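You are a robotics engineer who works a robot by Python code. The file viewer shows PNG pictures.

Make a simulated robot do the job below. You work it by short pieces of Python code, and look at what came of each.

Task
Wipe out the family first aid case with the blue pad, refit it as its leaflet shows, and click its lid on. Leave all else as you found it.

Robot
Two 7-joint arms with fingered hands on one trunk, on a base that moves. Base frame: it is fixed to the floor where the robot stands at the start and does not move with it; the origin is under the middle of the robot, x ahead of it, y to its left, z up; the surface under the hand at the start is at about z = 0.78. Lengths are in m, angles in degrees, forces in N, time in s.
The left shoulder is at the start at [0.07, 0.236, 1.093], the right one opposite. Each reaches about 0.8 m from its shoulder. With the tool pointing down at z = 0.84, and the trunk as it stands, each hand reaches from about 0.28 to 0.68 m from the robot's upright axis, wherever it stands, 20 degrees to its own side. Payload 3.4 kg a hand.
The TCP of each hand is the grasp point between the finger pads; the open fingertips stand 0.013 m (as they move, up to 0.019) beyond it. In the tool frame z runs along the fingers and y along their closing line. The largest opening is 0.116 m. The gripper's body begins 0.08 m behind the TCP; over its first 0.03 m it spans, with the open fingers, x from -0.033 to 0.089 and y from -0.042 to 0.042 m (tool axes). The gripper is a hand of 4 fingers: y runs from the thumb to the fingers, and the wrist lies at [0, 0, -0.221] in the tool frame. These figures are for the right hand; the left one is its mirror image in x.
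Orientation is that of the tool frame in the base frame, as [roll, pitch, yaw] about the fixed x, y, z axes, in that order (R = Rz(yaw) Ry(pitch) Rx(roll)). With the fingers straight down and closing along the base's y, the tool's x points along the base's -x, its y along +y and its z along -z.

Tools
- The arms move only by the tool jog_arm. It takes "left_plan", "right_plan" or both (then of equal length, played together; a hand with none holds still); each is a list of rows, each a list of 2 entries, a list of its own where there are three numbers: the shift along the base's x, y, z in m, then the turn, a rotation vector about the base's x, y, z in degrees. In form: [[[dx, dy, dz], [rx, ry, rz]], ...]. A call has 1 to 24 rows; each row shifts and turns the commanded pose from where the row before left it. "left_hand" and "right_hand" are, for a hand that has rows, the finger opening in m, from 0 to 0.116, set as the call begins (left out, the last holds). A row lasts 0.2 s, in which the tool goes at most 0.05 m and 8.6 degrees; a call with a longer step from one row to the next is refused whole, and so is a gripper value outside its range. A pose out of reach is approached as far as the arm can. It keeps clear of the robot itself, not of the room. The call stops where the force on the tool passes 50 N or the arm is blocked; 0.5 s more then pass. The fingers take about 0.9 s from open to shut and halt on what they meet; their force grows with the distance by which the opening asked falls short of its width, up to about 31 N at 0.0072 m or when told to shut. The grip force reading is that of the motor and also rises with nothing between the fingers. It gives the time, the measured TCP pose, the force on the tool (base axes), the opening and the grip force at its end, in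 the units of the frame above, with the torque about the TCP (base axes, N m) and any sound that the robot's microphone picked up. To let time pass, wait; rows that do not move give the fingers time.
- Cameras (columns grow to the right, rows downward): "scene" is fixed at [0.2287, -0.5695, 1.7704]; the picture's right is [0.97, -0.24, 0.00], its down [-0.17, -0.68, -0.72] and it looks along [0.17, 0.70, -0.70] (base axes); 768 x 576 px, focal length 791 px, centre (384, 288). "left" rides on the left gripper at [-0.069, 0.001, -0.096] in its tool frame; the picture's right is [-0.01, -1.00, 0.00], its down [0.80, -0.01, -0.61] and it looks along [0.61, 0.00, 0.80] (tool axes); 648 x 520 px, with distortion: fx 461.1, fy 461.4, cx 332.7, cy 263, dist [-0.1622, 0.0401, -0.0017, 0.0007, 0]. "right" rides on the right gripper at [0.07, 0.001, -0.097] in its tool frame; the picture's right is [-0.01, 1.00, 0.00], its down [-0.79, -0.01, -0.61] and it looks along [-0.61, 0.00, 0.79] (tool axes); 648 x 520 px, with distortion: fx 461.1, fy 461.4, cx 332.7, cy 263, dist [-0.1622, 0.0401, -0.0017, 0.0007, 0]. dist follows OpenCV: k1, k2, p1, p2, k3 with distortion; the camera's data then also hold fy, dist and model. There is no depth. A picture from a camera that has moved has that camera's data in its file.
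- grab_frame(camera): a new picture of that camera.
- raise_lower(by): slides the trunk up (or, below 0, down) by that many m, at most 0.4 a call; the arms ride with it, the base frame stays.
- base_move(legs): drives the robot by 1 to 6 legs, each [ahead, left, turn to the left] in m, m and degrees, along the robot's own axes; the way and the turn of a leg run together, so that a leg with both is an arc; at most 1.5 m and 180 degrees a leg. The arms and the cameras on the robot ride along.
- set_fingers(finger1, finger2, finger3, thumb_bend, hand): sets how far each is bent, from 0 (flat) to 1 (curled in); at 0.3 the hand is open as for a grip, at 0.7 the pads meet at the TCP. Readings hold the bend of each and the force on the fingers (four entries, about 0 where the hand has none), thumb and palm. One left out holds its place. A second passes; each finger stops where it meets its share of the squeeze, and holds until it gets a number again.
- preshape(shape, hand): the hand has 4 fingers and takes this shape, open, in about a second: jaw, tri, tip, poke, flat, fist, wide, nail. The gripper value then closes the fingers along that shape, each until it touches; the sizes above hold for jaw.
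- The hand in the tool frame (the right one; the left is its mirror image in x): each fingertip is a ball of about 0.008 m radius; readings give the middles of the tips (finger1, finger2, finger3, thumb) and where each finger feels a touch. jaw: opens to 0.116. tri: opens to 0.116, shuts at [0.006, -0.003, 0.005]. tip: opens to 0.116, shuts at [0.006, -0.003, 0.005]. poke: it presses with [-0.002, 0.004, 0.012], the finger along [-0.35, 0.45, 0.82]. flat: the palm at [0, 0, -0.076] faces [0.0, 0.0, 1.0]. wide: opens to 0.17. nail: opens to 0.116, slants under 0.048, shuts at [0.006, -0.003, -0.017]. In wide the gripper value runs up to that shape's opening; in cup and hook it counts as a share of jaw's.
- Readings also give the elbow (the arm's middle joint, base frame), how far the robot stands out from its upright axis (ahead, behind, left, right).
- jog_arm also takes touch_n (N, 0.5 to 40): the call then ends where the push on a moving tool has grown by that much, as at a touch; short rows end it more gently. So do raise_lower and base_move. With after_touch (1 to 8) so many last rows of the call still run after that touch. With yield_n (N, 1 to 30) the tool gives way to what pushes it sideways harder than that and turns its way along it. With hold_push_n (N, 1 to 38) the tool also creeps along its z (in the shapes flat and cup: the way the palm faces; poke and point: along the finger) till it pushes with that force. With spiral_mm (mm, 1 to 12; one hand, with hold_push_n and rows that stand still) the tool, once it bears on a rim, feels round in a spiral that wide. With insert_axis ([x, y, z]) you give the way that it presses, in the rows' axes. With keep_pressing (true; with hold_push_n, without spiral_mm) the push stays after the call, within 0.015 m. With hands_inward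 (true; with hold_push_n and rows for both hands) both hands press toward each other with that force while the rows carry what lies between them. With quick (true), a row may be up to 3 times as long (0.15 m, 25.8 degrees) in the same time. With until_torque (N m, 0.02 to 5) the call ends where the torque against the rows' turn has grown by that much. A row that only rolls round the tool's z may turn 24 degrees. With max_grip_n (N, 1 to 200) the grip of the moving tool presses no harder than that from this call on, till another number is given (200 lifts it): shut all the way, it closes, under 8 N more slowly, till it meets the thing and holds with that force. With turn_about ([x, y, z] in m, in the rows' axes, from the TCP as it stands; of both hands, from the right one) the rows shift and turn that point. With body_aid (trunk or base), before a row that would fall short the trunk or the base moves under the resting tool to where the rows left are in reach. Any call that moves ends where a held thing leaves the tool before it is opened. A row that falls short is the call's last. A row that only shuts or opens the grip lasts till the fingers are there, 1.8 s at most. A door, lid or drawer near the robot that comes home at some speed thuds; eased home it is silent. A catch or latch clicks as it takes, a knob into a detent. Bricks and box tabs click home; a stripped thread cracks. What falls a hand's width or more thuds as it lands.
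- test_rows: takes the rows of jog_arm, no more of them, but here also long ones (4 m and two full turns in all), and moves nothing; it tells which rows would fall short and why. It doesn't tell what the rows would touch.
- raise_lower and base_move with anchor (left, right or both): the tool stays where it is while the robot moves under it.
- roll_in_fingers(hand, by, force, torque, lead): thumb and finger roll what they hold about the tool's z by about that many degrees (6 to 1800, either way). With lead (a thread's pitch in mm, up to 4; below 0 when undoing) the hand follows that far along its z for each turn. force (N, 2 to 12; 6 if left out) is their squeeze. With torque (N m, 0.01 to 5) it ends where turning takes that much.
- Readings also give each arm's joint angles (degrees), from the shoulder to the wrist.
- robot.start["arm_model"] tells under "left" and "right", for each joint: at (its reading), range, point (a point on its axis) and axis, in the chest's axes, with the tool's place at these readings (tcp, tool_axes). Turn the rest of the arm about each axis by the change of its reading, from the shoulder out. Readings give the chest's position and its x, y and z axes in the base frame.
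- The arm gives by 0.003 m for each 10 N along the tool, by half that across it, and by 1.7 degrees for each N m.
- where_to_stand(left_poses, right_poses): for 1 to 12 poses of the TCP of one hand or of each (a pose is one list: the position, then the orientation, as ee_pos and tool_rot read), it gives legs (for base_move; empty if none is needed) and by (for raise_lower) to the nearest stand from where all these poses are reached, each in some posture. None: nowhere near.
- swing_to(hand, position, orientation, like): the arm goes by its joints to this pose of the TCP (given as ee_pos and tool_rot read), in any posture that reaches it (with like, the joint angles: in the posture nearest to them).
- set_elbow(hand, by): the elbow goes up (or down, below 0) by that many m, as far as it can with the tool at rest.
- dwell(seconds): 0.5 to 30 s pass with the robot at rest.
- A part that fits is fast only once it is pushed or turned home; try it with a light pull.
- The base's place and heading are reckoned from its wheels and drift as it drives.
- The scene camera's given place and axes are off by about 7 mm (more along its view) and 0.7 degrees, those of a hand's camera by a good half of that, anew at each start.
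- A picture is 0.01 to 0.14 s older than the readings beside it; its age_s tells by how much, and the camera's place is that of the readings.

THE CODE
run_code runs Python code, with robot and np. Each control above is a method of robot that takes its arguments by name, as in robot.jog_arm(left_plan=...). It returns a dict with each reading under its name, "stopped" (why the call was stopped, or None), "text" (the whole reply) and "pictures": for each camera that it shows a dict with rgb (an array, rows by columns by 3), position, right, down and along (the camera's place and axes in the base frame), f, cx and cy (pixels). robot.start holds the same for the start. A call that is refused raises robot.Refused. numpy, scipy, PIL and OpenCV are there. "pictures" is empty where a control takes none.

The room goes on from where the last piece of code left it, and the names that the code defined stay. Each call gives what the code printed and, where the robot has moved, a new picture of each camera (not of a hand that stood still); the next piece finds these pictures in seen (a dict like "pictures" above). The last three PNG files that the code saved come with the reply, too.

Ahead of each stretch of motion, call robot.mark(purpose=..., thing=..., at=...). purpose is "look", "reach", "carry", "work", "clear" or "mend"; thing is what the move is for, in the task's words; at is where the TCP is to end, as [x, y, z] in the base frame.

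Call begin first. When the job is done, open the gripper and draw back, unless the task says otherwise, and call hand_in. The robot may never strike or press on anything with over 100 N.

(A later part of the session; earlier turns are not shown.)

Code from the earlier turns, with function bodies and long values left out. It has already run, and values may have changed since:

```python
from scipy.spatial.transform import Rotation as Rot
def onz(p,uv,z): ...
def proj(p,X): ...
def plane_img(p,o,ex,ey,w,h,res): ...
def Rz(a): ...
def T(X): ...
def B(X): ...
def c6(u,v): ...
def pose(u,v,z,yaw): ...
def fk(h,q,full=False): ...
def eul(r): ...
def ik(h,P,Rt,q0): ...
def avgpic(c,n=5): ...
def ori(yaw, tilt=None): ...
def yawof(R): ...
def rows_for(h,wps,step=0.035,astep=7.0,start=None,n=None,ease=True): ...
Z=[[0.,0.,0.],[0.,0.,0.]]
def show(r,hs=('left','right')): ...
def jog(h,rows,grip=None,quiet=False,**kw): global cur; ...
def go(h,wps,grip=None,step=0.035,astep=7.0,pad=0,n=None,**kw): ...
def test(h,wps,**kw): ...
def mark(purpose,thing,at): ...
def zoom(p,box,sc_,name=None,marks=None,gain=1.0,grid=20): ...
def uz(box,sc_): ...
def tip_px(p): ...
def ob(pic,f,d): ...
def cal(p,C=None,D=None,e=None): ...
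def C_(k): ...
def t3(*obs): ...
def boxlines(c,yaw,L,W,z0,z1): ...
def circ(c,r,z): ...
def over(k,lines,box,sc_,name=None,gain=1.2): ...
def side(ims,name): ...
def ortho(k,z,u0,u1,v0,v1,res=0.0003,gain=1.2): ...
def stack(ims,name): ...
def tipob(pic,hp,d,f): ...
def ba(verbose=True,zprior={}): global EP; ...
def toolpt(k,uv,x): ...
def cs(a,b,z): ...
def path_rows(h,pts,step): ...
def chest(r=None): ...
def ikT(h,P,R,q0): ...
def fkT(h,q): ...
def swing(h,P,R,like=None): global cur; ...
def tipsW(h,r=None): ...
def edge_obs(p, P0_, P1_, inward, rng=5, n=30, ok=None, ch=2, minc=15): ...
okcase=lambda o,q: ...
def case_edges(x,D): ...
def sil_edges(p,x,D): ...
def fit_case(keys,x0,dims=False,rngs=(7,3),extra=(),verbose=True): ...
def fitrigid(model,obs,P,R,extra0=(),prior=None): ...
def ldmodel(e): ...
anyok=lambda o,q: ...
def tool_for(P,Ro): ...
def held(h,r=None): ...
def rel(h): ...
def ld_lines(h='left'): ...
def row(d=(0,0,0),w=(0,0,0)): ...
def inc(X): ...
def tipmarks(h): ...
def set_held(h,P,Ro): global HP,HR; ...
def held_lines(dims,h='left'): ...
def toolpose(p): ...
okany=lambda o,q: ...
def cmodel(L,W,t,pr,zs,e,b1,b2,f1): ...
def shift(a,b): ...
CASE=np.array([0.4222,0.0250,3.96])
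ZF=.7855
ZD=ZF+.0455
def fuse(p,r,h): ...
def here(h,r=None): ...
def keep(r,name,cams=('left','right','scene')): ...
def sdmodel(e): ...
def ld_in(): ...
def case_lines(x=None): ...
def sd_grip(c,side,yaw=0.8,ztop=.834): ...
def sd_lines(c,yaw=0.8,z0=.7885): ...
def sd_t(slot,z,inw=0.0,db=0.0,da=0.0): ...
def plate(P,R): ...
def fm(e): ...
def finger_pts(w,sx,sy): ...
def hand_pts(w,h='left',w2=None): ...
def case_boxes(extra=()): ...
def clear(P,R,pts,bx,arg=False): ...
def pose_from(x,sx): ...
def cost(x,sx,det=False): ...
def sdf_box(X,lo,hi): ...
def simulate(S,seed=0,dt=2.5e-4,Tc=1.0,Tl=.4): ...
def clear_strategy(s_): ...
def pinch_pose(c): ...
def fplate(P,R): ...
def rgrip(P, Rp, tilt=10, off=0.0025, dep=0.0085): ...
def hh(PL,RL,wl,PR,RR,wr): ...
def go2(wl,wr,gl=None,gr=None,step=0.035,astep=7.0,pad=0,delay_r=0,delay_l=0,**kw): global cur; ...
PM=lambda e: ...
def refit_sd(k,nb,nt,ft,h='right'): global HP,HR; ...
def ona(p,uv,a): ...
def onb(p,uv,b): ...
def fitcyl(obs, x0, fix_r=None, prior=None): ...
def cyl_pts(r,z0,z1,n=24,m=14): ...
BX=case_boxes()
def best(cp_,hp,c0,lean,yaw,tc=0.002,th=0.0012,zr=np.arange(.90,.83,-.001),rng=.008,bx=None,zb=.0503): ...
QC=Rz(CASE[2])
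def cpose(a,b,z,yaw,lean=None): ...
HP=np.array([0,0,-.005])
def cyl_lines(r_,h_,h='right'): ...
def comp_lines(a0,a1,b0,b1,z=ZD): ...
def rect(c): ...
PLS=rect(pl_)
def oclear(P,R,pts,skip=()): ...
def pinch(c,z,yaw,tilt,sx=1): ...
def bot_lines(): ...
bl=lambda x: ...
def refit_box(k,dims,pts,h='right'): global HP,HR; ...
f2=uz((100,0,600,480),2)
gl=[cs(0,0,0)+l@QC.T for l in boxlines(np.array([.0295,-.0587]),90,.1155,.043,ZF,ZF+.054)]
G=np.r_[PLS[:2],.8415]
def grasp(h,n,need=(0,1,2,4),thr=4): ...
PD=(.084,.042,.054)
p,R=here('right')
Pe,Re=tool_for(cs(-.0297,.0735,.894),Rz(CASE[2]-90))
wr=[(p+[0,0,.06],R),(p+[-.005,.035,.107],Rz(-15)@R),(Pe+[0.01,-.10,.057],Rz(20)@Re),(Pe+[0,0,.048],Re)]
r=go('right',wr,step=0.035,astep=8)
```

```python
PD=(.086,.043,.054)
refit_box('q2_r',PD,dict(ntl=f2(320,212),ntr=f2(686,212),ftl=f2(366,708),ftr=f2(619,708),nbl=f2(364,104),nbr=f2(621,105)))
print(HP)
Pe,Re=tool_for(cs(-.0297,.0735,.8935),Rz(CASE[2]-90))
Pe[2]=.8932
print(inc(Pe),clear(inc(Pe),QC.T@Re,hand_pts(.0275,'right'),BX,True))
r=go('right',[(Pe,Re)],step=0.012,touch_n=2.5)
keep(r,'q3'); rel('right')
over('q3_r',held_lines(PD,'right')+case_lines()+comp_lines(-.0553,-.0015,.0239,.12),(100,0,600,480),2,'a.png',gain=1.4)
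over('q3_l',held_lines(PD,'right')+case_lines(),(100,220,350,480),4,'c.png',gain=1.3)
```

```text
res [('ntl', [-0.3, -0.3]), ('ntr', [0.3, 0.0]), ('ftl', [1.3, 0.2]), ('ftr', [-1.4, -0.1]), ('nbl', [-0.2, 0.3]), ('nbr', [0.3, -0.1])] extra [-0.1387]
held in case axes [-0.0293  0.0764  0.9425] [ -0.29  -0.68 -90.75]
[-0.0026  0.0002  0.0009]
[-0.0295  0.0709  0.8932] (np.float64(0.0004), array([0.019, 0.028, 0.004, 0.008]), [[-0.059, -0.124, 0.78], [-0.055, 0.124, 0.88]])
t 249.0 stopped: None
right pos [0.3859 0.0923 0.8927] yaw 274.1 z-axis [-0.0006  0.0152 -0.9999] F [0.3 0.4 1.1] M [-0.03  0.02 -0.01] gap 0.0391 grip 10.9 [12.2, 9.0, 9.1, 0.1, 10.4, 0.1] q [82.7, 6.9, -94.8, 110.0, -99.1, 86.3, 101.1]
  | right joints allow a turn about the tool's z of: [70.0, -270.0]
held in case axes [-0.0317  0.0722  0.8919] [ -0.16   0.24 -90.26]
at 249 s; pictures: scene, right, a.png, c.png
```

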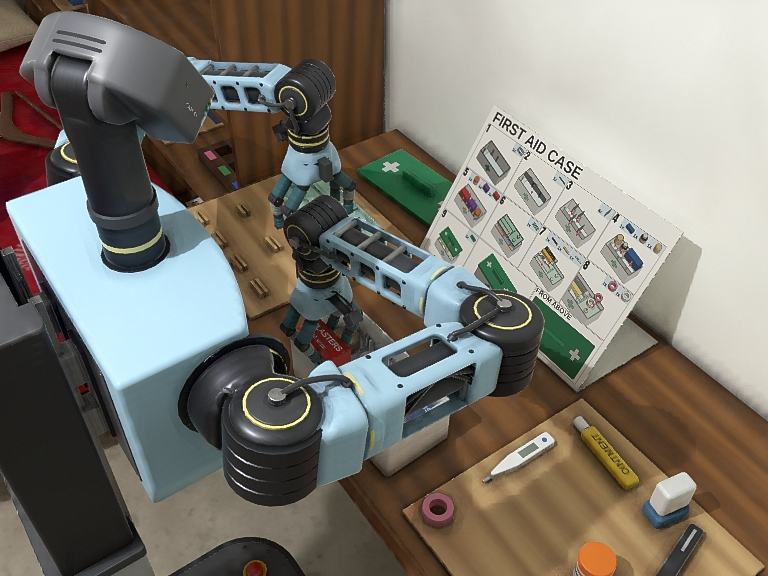

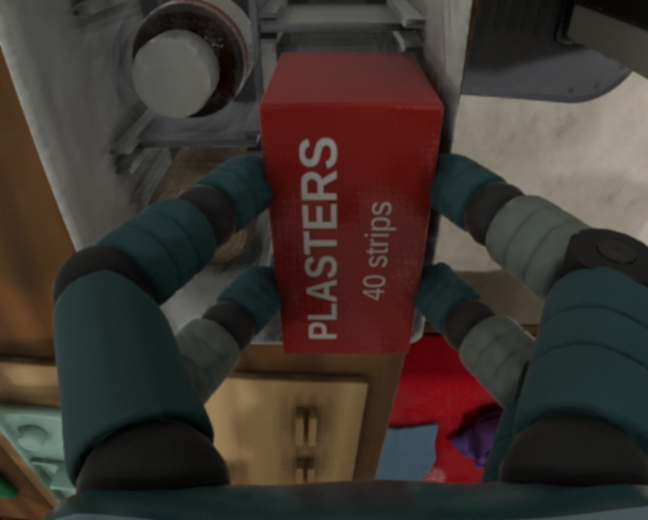

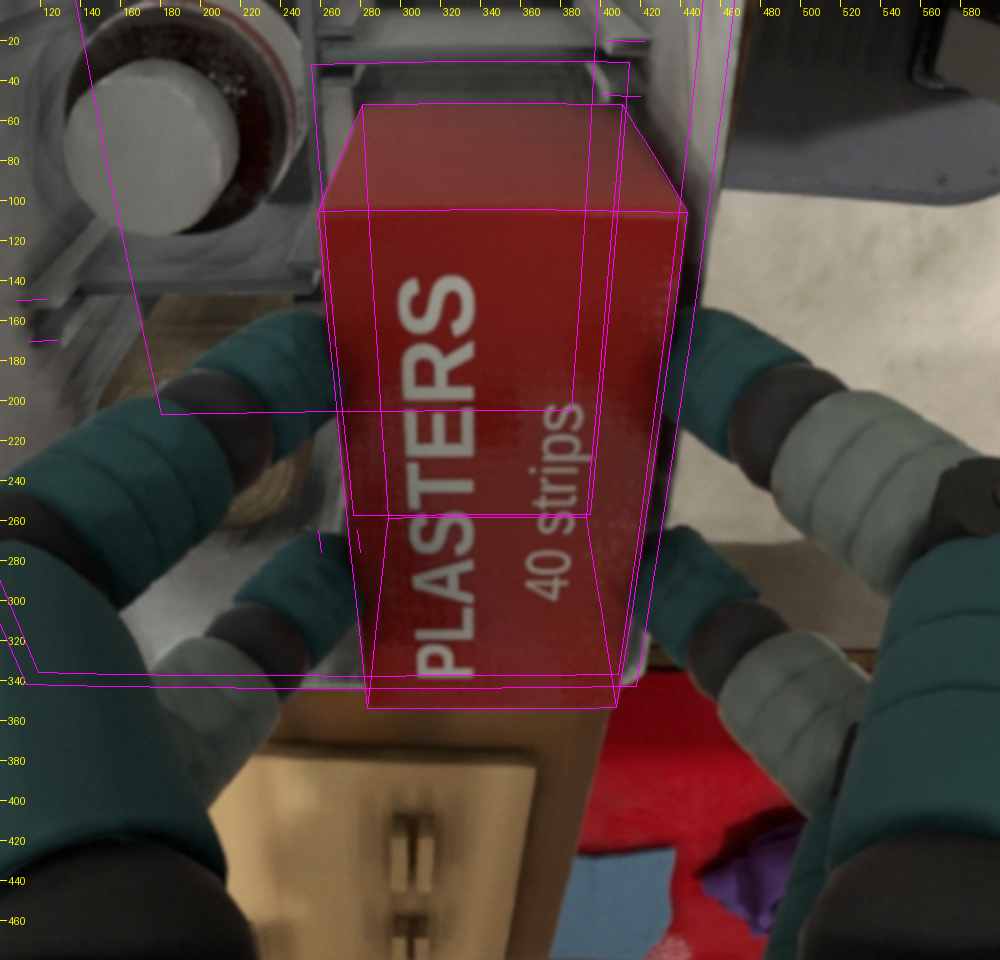

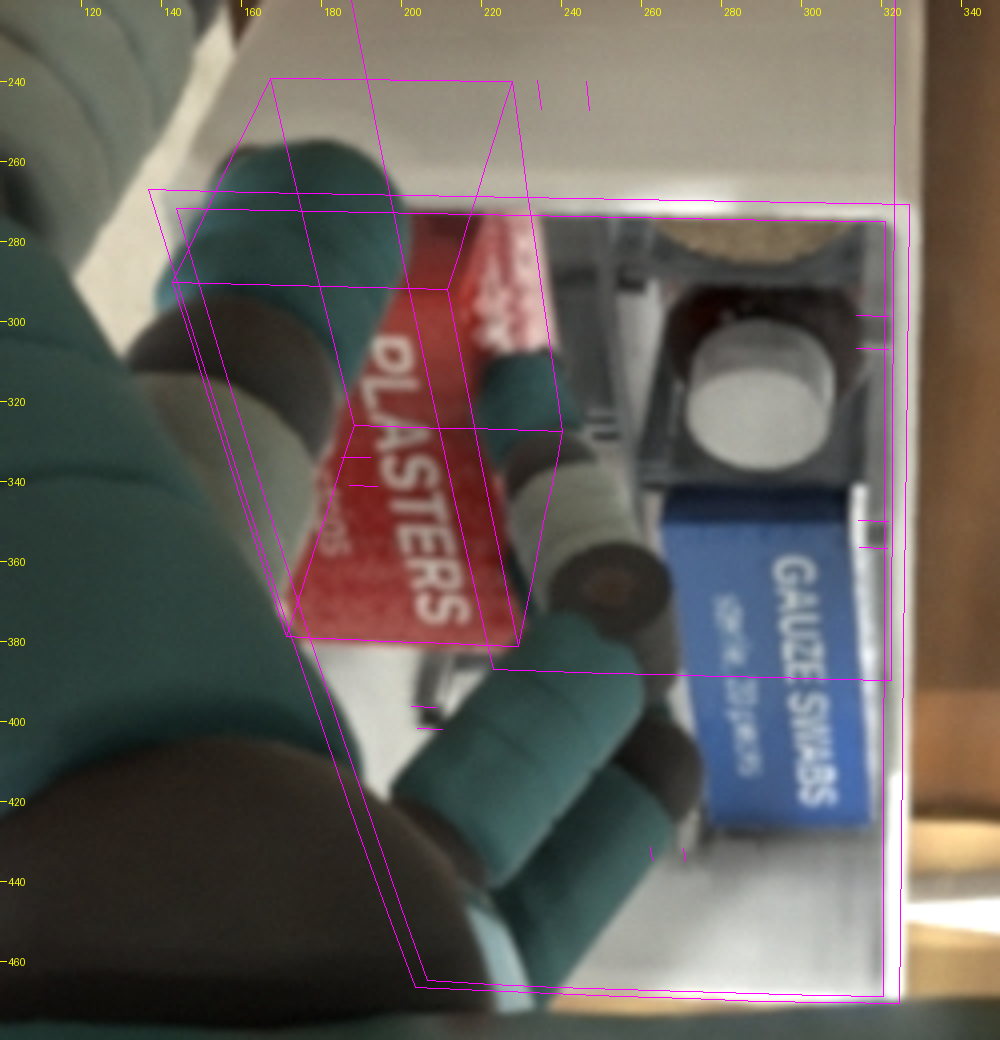

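```python
mark('clear','plasters box',here('right')[0]+[0,-.03,.04])
r=jog('right',[row((.0004,.0008,.0012)),Z,Z],grip=0.07)
keep(r,'q4')
gl=[cs(0,0,0)+l@QC.T for l in boxlines(np.array([-.0297,.0735]),90,.086,.043,ZF,ZF+.054)]
over('q4_r',gl+case_lines(),(100,0,600,480),2,'a.png',gain=1.5)
over('q4_l',gl+case_lines(),(150,240,400,480),4,'c.png',gain=1.3)
```

```text
t 250.0 stopped: None
right pos [0.388  0.0927 0.8926] yaw 274.1 z-axis [-0.0001  0.015  -0.9999] F [-0.6  1.1  0.1] M [ 0.05 -0.03 -0.01] gap 0.069 grip 0.1 [0.0, 0.1, 0.0, 0.0, 0.0, 0.1] q [82.7, 6.7, -94.7, 109.7, -99.1, 86.3, 100.9]
  | right joints allow a turn about the tool's z of: [70.0, -270.0]
at 250 s; pictures: scene, right, a.png, c.png
```

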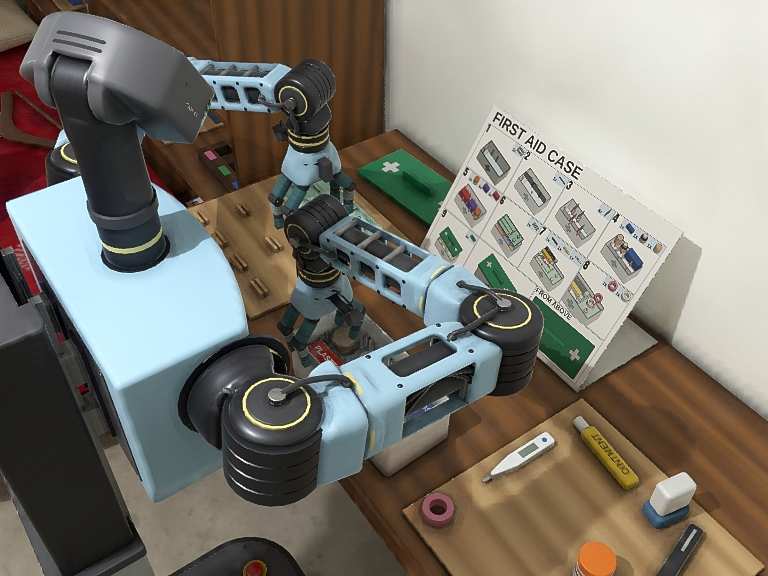

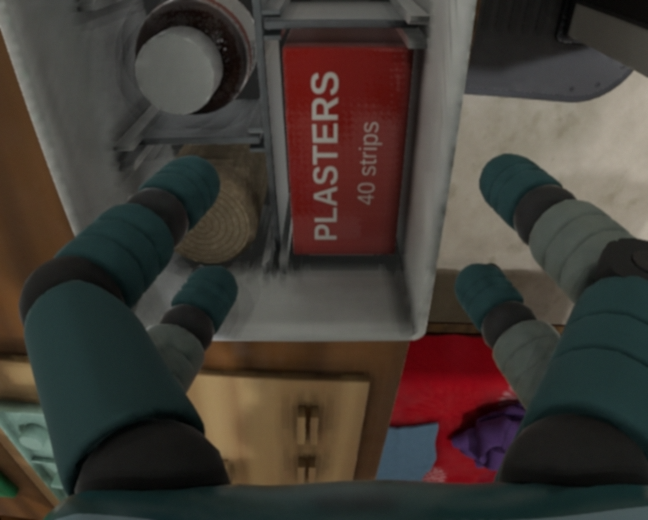

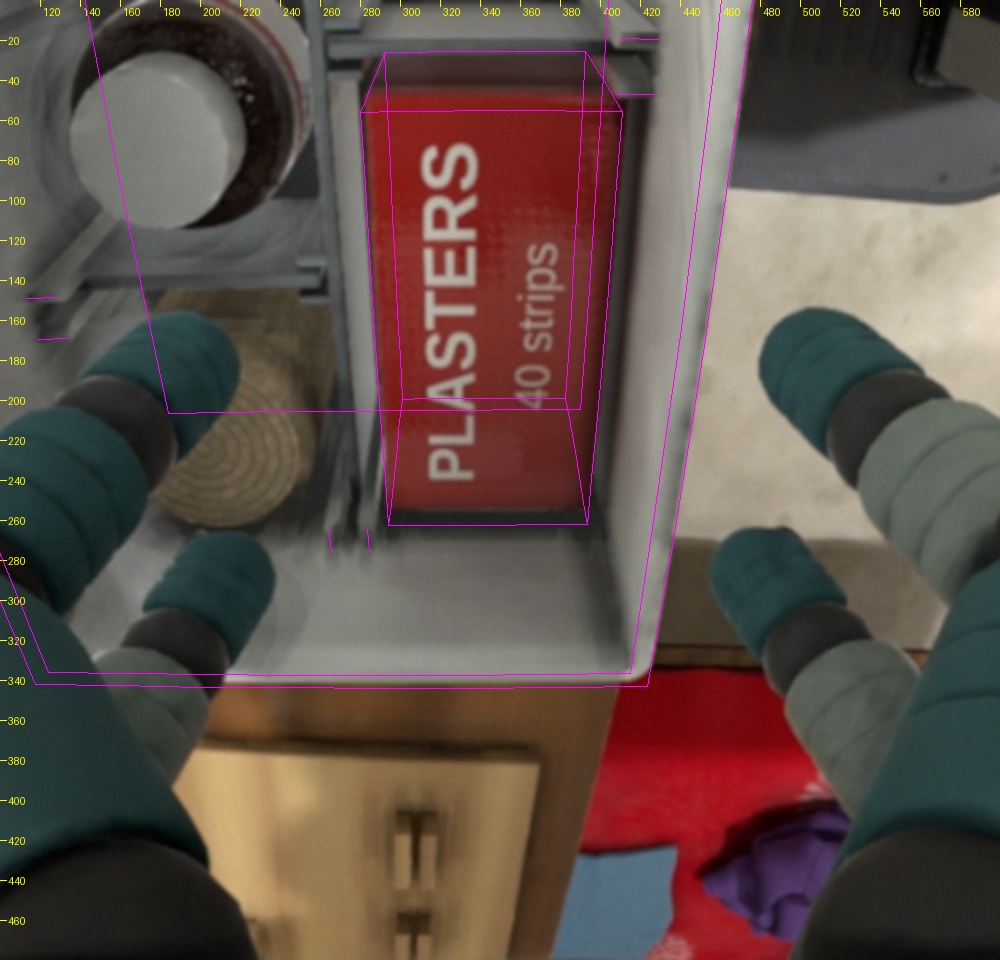

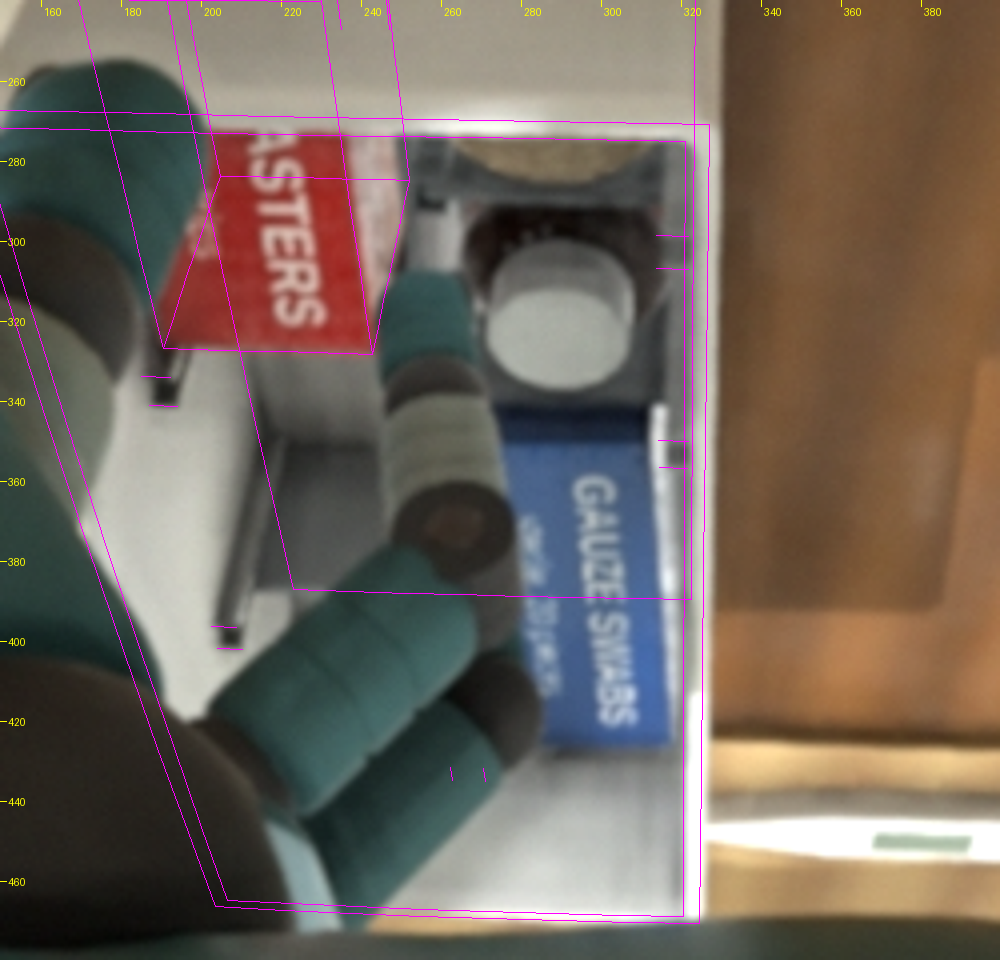

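```python
f1=uz((130,0,560,330),2.6)
print([onz(C_('b1_r'),uv,.842).round(4) for uv in [(305,272),(388.5,235.5),(374,343)]],[onz(C_('b2_r'),uv,.842).round(4) for uv in [(298,358),(399,325),(376,421),(461,400.5)]])
GLV=rect([onz(C_('b2_r'),uv,.842) for uv in [(298,358),(399,325),(461,400.5),(376,421)]]); print(GLV)
GLV=np.array([.4199,-.3964,76.8,.0705,.043])
RG=ori(346.8)@Rot.from_euler('y',-8,degrees=True).as_matrix()
ball=np.r_[GLV[:2],.8348]+Rz(346.8)@np.array([.001,0,0])
G=ball-RG@np.array([0,0,.0045])
p,R=here('right')
mark('reach','gloves box',G)
wr=[(p+[0.002,-.01,.024],R),(np.array([.41,-.15,.925]),ori(315)),(G+[0,0.02,.05],RG),(G+[0,0,.02],RG),(G,RG)]
test('right',wr,step=0.04,astep=8)
r=go('right',wr,grip=0.088,step=0.04,astep=8)
keep(r,'v1')
over('v1_r',bl(GLV)+tipmarks('right'),(100,50,600,400),2,'a.png',gain=1.6)
zoom(avgpic('scene',4),(280,290,460,480),5,'b.png',gain=1.2)
```

```text
[array([ 0.4066, -0.3574,  0.842 ]), array([ 0.4479, -0.367 ,  0.842 ]), array([ 0.389 , -0.4237,  0.842 ])] [array([ 0.4069, -0.3576,  0.842 ]), array([ 0.4484, -0.368 ,  0.842 ]), array([ 0.3895, -0.4244,  0.842 ]), array([ 0.4309, -0.4362,  0.842 ])]
[ 0.4189 -0.3965 75.4899  0.0697  0.0429]
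15 every row is in reach
right fingertips at the last pose, as now bent (base frame): [[0.559, -0.26, 0.832], [0.522, -0.263, 0.838], [0.51, -0.179, 0.838], [0.547, -0.175, 0.834]]
t 254.3 stopped: None
right pos [ 0.422  -0.3969  0.84  ] yaw 347.1 z-axis [-0.1361  0.0324 -0.9902] F [-0.9 -0.4 -0.8] M [ 0.01 -0.    0.  ] gap 0.0882 grip 0.1 [0.0, 0.0, 0.0, 0.0, 0.1, 0.0] q [75.5, 94.5, -96.9, 114.9, -93.4, 76.5, -55.0]
  | right joints allow a turn about the tool's z of: [220.0, -110.0]
at 254 s; pictures: scene, right, a.png, b.png
```

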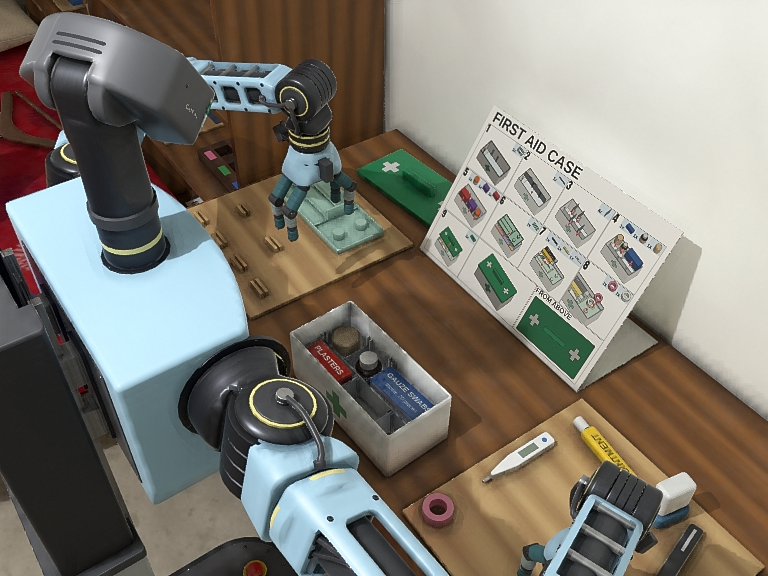

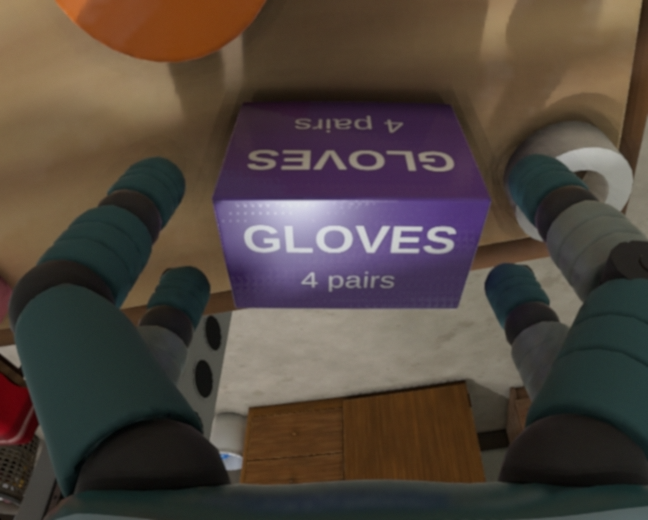

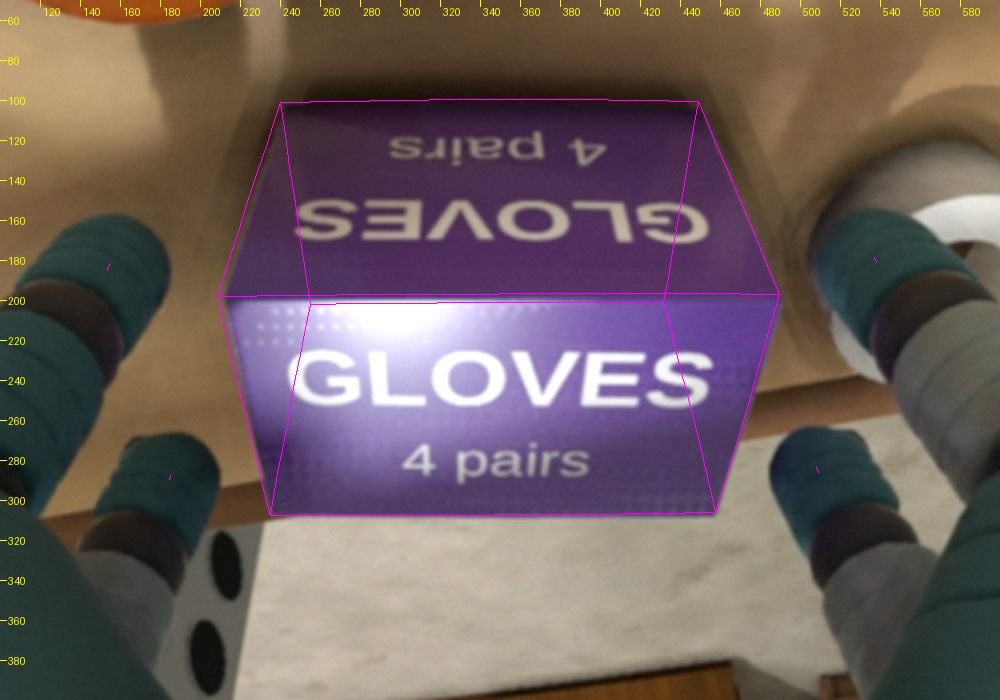

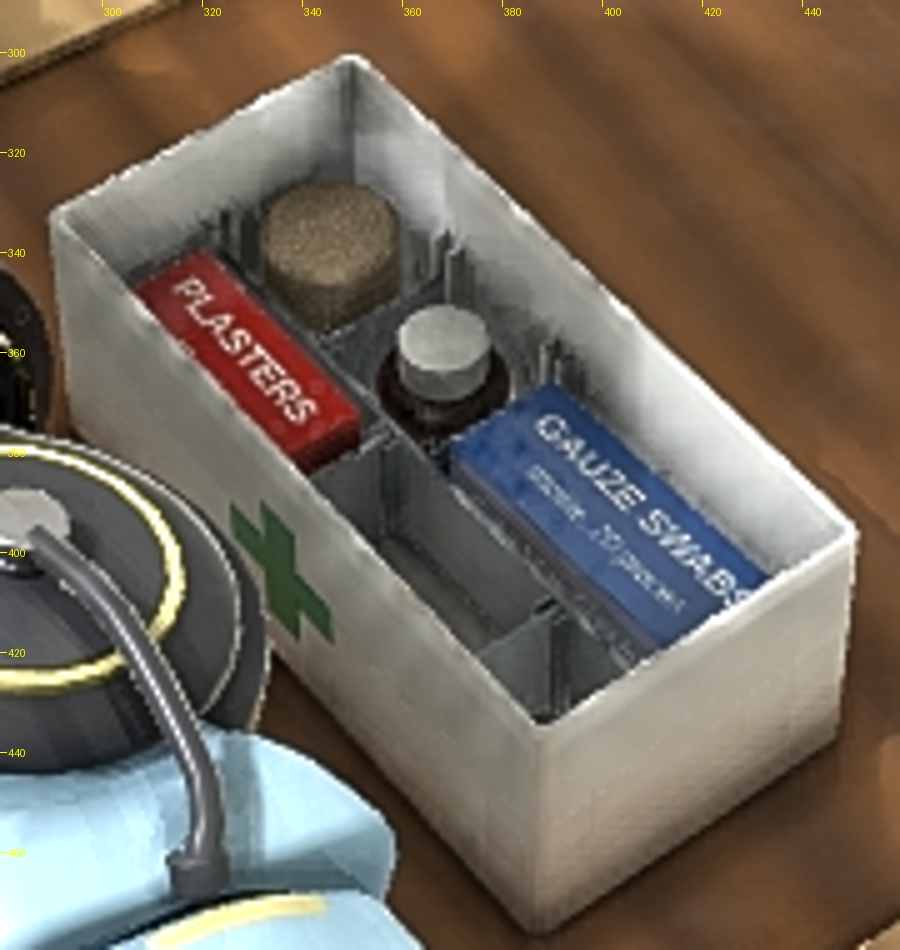

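```python
GV=rect([onz(C_('v1_r'),uv,.842) for uv in [(213,199.5),(490,199.5),(458,308),(236,308)]]); print(GV)
tb=(tipsW('right')-np.r_[GV[:2],0])@Rz(GV[2]-90); print(tb.round(4))
d=Rz(GV[2]-90)@np.array([.0005-tb[:,0].mean(),-tb[:,1].mean(),0]); print(d)
r=jog('right',[row(d),Z],grip=0.0,max_grip_n=11,quiet=True)
for i in range(3):
    if min(np.array(r['right_finger forces'])[[0,1,2,4]])>=4: break
    r=jog('right',[Z]*2,quiet=True)
show(r,('right',)); print(r['right_touch'],r['right_fingertips'])
keep(r,'v2')
print(((tipsW('right')-np.r_[GV[:2],0])@Rz(GV[2]-90)).round(4))
over('v2_r',bl(GV)+tipmarks('right'),(100,50,600,400),2,'a.png',gain=1.6)
```

```text
[ 0.4192 -0.3968 76.3872  0.0701  0.043 ]
[[ 0.021  -0.0513  0.8325]
 [-0.0162 -0.0517  0.8375]
 [-0.0172  0.052   0.8381]
 [ 0.0202  0.0532  0.8333]]
[-0.0015 -0.0002  0.    ]
t 256.1 stopped: None
right pos [ 0.4202 -0.3963  0.8398] yaw 347.0 z-axis [-0.1355  0.0332 -0.9902] F [-0.9  0.   0.5] M [-0.01  0.03  0.01] gap 0.0642 grip 10.7 [9.3, 9.2, 9.2, 0.1, 9.4, 0.0] q [75.4, 94.8, -96.9, 115.2, -93.5, 76.5, -55.0]
  | right joints allow a turn about the tool's z of: [220.0, -110.0]
[[0.0185, 0.0371, 0.0048], [-0.0178, 0.0366, 0.0057], [-0.0182, -0.0351, 0.0055], [0.0192, -0.0322, 0.0051]] [[0.0188, 0.0422, 0.0052], [-0.0193, 0.0414, 0.0057], [-0.0188, -0.0403, 0.0048], [0.0188, -0.0387, 0.0056]]
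[[ 0.0192 -0.0413  0.8321]
 [-0.0186 -0.0409  0.837 ]
 [-0.0189  0.0408  0.8379]
 [ 0.0183  0.0396  0.8319]]
at 256 s; pictures: scene, right, a.png
```

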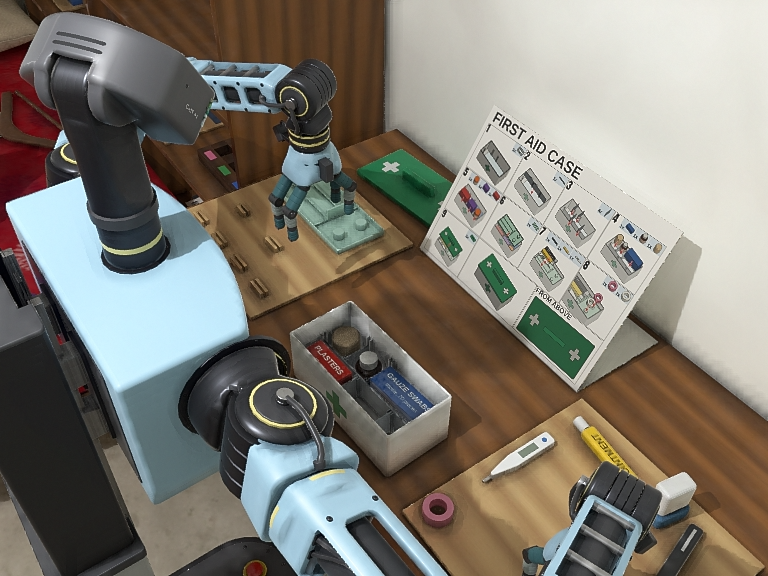

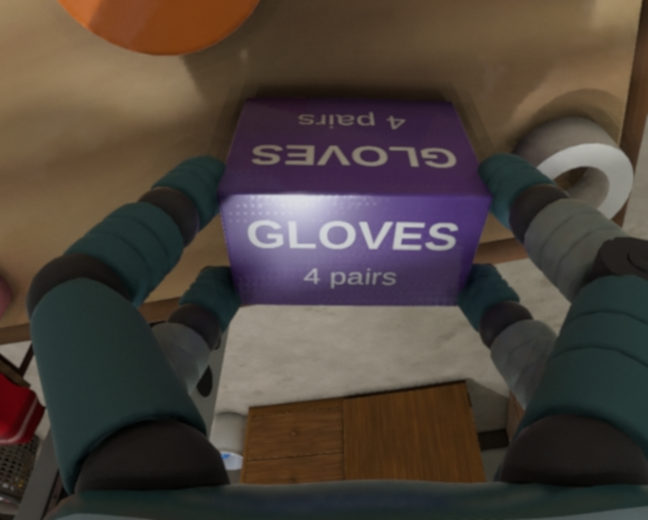

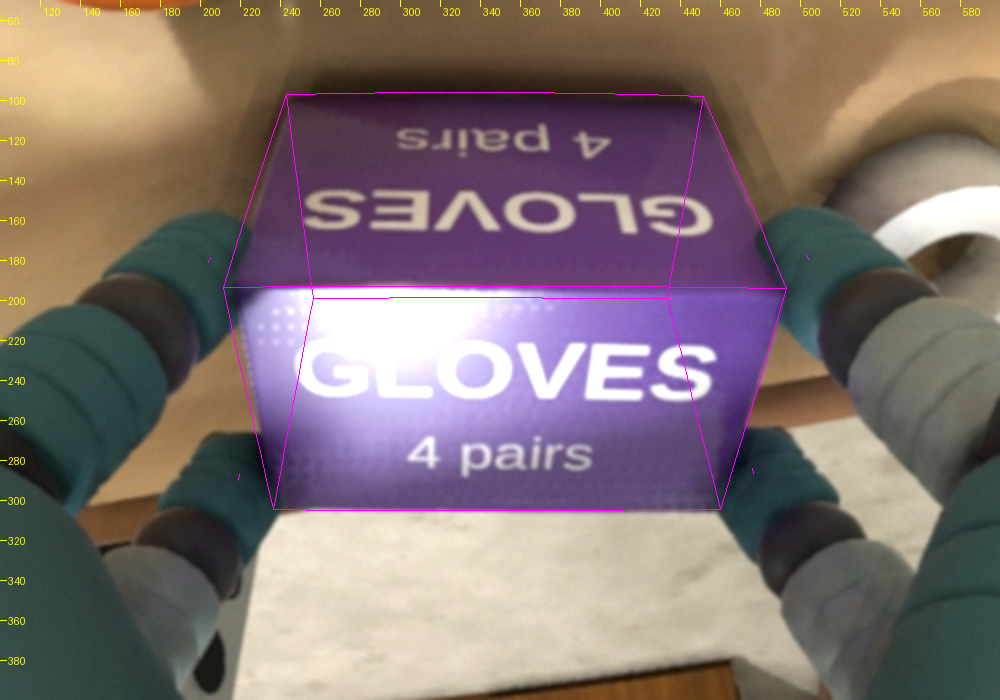

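```python
VD=(.043,.070,.054)
set_held('right',np.r_[GV[:2]+[-.0002,-.0002],.842],Rz(GV[2]-90))
p,R=here('right')
BX2=case_boxes([((-.051,.027,.78),(-.008,.114,.8395)),((.005,-.113,.78),(.05,.003,.8395))])
for a_ in (-.0255,-.0265):
  for zt in (.855,.857,.859,.861):
    Pe,Re=tool_for(cs(a_,-.0195,zt),QC); print(a_,zt,clear(inc(Pe),QC.T@Re,hand_pts(.046,'right'),BX2,True))
Pe,Re=tool_for(cs(-.0258,-.0195,.858),QC)
mark('carry','gloves box',Pe)
wr=[(p+[0,0,.06],R),(p+[-.003,.04,.108],R),(Pe+[0.005,-.10,.098],Re),(Pe+[0,0,.086],Re)]
r=go('right',wr,step=0.04,astep=8)
keep(r,'v3'); rel('right'); print(r['right_touch'])
over('v3_r',held_lines(VD,'right')+case_lines()+comp_lines(-.0553,-.0015,-.0603,.0209),(100,0,600,400),2,'a.png',gain=1.6)
over('v3_l',held_lines(VD,'right')+case_lines(),(130,250,350,480),4,'c.png',gain=1.3)
```

```text
-0.0255 0.855 (np.float64(-0.0016), array([ 0.019, -0.046,  0.004,  0.008]), [[-0.051, 0.027, 0.78], [-0.008, 0.114, 0.84]])
-0.0255 0.857 (np.float64(0.0004), array([ 0.019, -0.046,  0.004,  0.008]), [[-0.051, 0.027, 0.78], [-0.008, 0.114, 0.84]])
-0.0255 0.859 (np.float64(0.0024), array([ 0.019, -0.046,  0.004,  0.008]), [[-0.051, 0.027, 0.78], [-0.008, 0.114, 0.84]])
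-0.0255 0.861 (np.float64(0.0028), array([-0.019, -0.046,  0.004,  0.008]), [[-0.059, -0.124, 0.78], [-0.055, 0.124, 0.88]])
-0.0265 0.855 (np.float64(-0.0017), array([ 0.019, -0.046,  0.004,  0.008]), [[-0.051, 0.027, 0.78], [-0.008, 0.114, 0.84]])
-0.0265 0.857 (np.float64(0.0003), array([ 0.019, -0.046,  0.004,  0.008]), [[-0.051, 0.027, 0.78], [-0.008, 0.114, 0.84]])
-0.0265 0.859 (np.float64(0.0018), array([-0.019, -0.046,  0.004,  0.008]), [[-0.059, -0.124, 0.78], [-0.055, 0.124, 0.88]])
-0.0265 0.861 (np.float64(0.0018), array([-0.019, -0.046,  0.004,  0.008]), [[-0.059, -0.124, 0.78], [-0.055, 0.124, 0.88]])
t 260.0 stopped: None
right pos [0.398  0.0056 0.9437] yaw 4.7 z-axis [-0.1394 -0.01   -0.9902] F [-0.  -0.4 -0.8] M [-0.02  0.01  0.  ] gap 0.0634 grip 11.4 [9.4, 9.0, 8.9, 0.0, 9.4, 0.0] q [88.5, 25.2, -91.1, 119.0, -84.1, 88.9, 0.5]
  | right joints allow a turn about the tool's z of: [170.0, -170.0]
held in case axes [-0.0264 -0.0186  0.9458] [-0.03  0.01  0.07]
[[0.0186, 0.0369, 0.0054], [-0.0188, 0.0358, 0.0051], [-0.0187, -0.0347, 0.0056], [0.0195, -0.0327, 0.0053]]
at 260 s; pictures: scene, right, a.png, c.png
```

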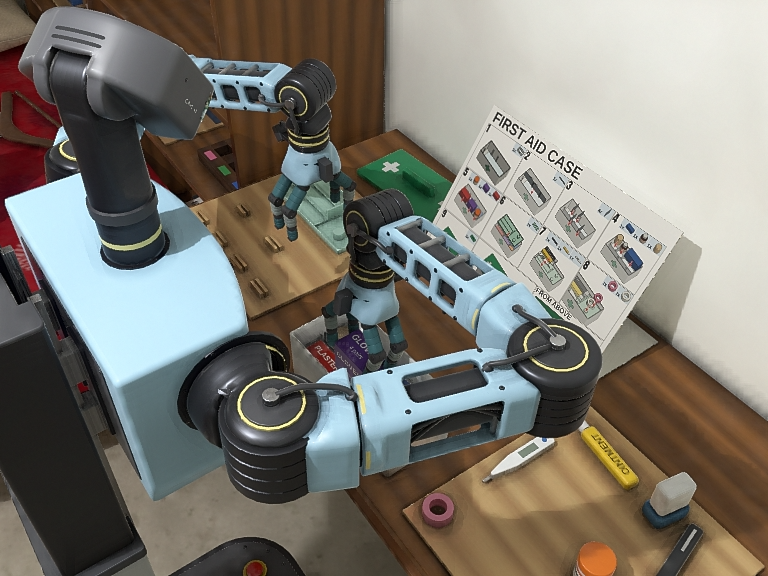

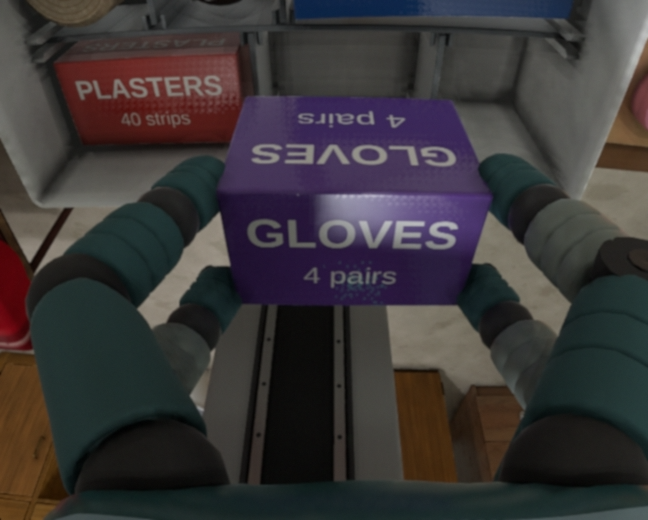

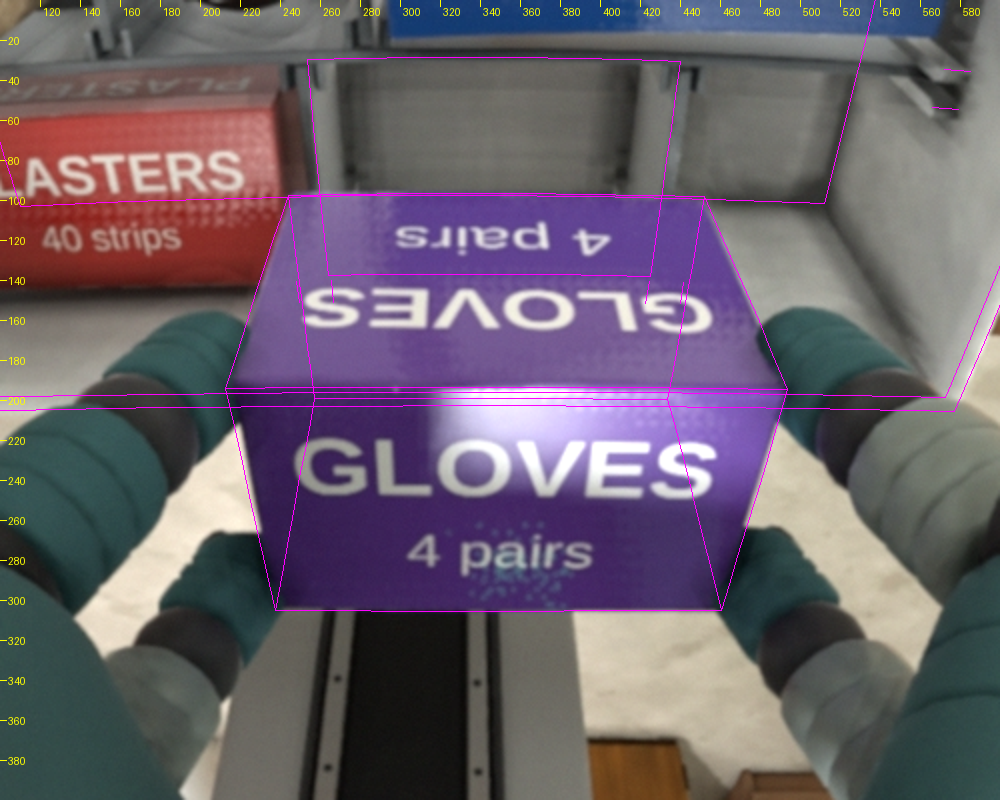

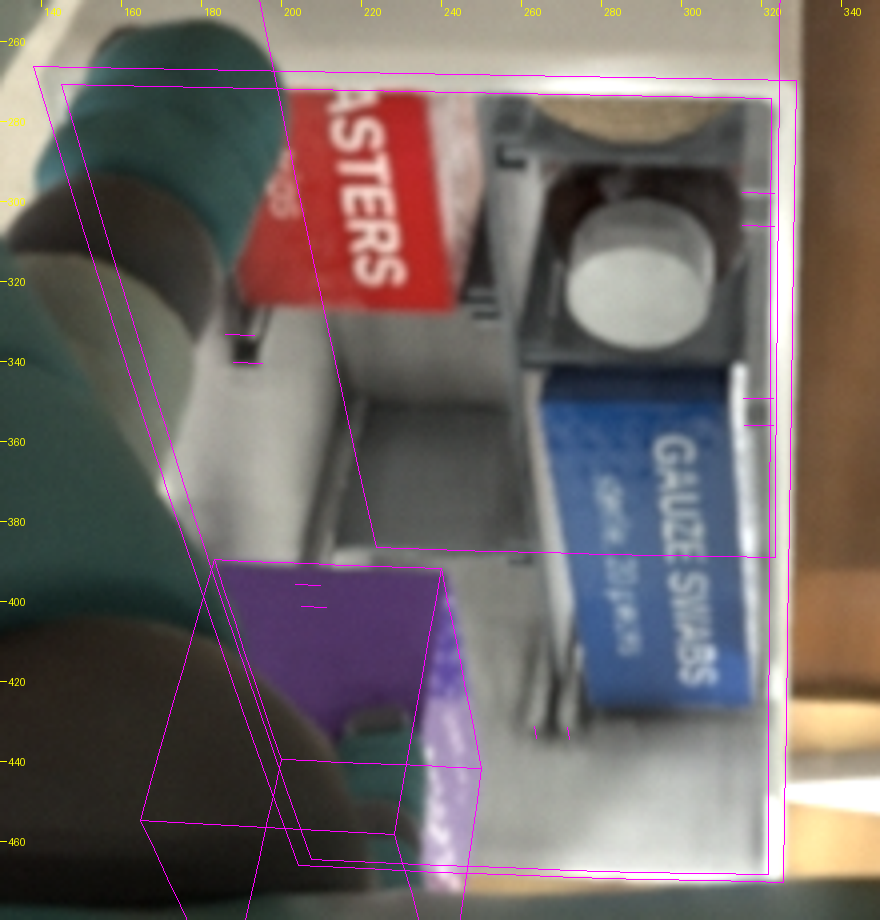

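```python
av=avgpic('right',5)
ribs=[np.array([cs(-.0015,b,ZD),cs(-.0075,b,ZD)]) for b in (.018,-.0571)]
side([zoom(av,(220,15,290,70),10,gain=2,marks=[proj(C_('v3_r'),l) for l in ribs]),zoom(av,(410,15,480,70),10,gain=2,marks=[proj(C_('v3_r'),l) for l in ribs])],'a.png')
```

```text
at 260 s; pictures: a.png
```

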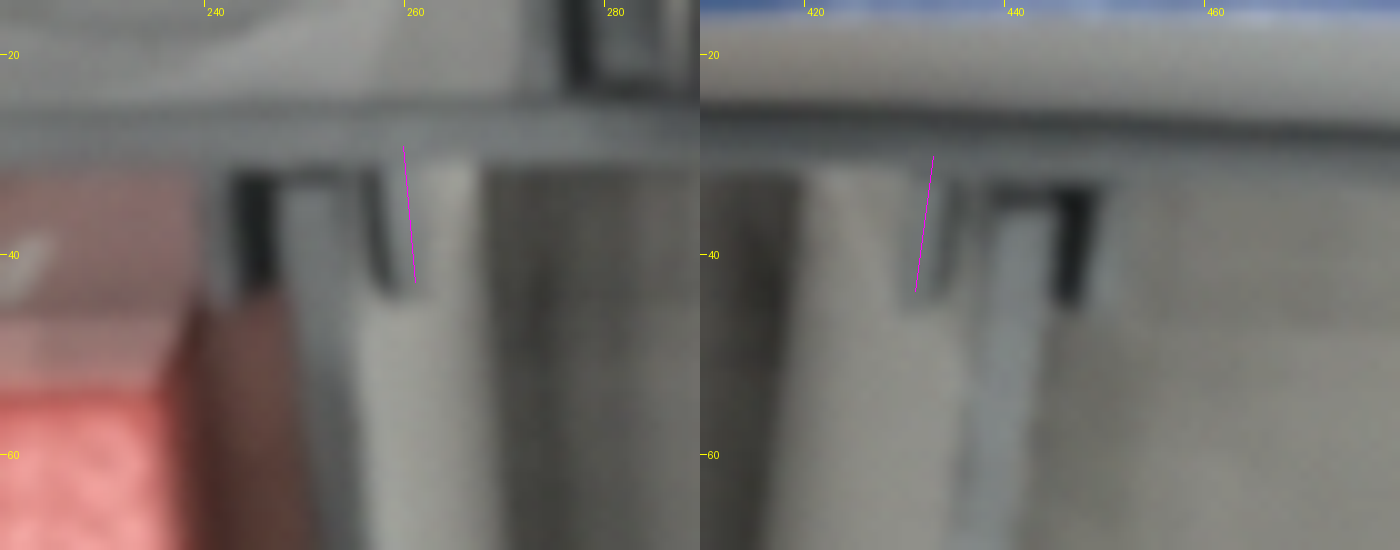

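```python
Pe,Re=tool_for(cs(-.0260,-.0194,.8585),QC)
r=go('right',[(Pe+[0,0,.048],Re),(Pe,Re)],step=0.011,touch_n=2.5)
keep(r,'v4'); rel('right')
over('v4_r',held_lines(VD,'right')+case_lines()+comp_lines(-.0553,-.0015,-.0603,.0209),(100,0,600,400),2,'a.png',gain=1.8)
```

```text
t 264.0 stopped: None
right pos [0.3984 0.0041 0.8534] yaw 4.7 z-axis [-0.1409 -0.0099 -0.99  ] F [-0.5  0.2 -0.2] M [ 0.01  0.05 -0.01] gap 0.0634 grip 11.2 [9.3, 9.0, 9.0, 0.1, 9.4, 0.1] q [80.2, 24.2, -100.0, 115.2, -96.1, 81.3, -1.4]
  | right joints allow a turn about the tool's z of: [170.0, -170.0]
held in case axes [-0.0262 -0.0202  0.8555] [-0.01  0.1   0.11]
at 264 s; pictures: scene, right, a.png
```

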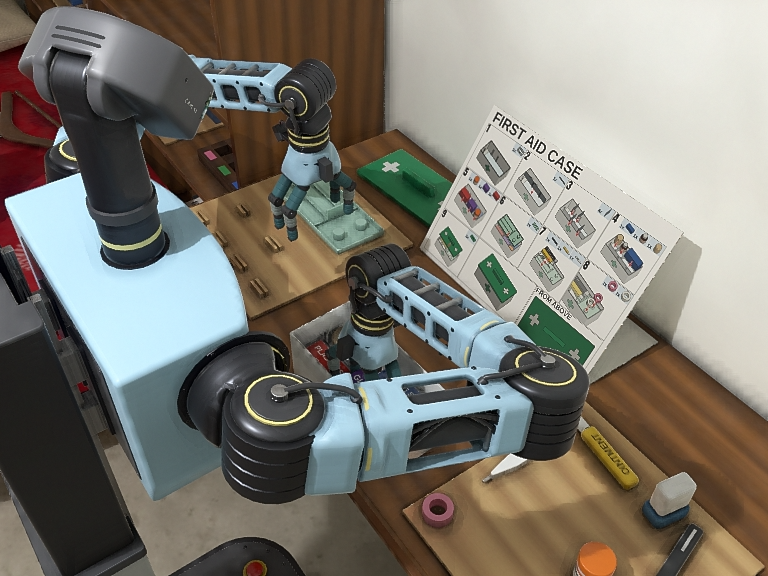

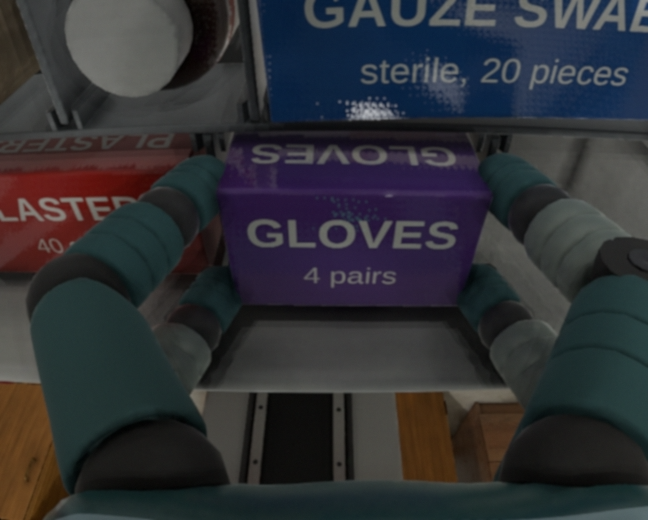

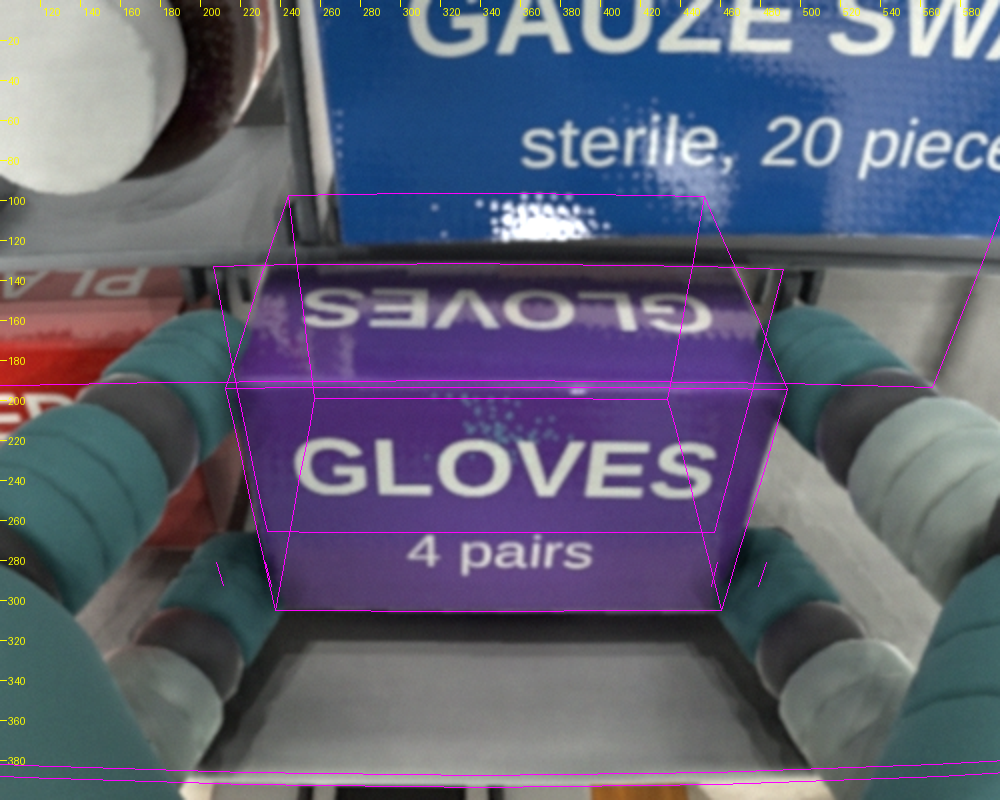

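```python
mark('clear','gloves box',here('right')[0]+[0,0,.07])
r=jog('right',[row((0,0,.002)),Z,Z],grip=0.076)
keep(r,'v5')
gl=[cs(0,0,0)+l@QC.T for l in boxlines(np.array([-.026,-.0195]),90,.070,.043,ZF,ZF+.054)]
over('v5_r',gl,(100,0,600,400),2,'a.png',gain=1.8)
```

```text
t 265.1 stopped: None
right pos [0.3998 0.0052 0.8569] yaw 4.7 z-axis [-0.1402 -0.0096 -0.9901] F [-0.1 -1.3  0.1] M [ 0.02 -0.02  0.02] gap 0.0776 grip 0.0 [0.0, 0.1, 0.0, 0.0, 0.0, 0.1] q [80.5, 24.3, -99.8, 115.4, -95.8, 81.5, -1.4]
  | right joints allow a turn about the tool's z of: [170.0, -170.0]
at 265 s; pictures: scene, right, a.png
```

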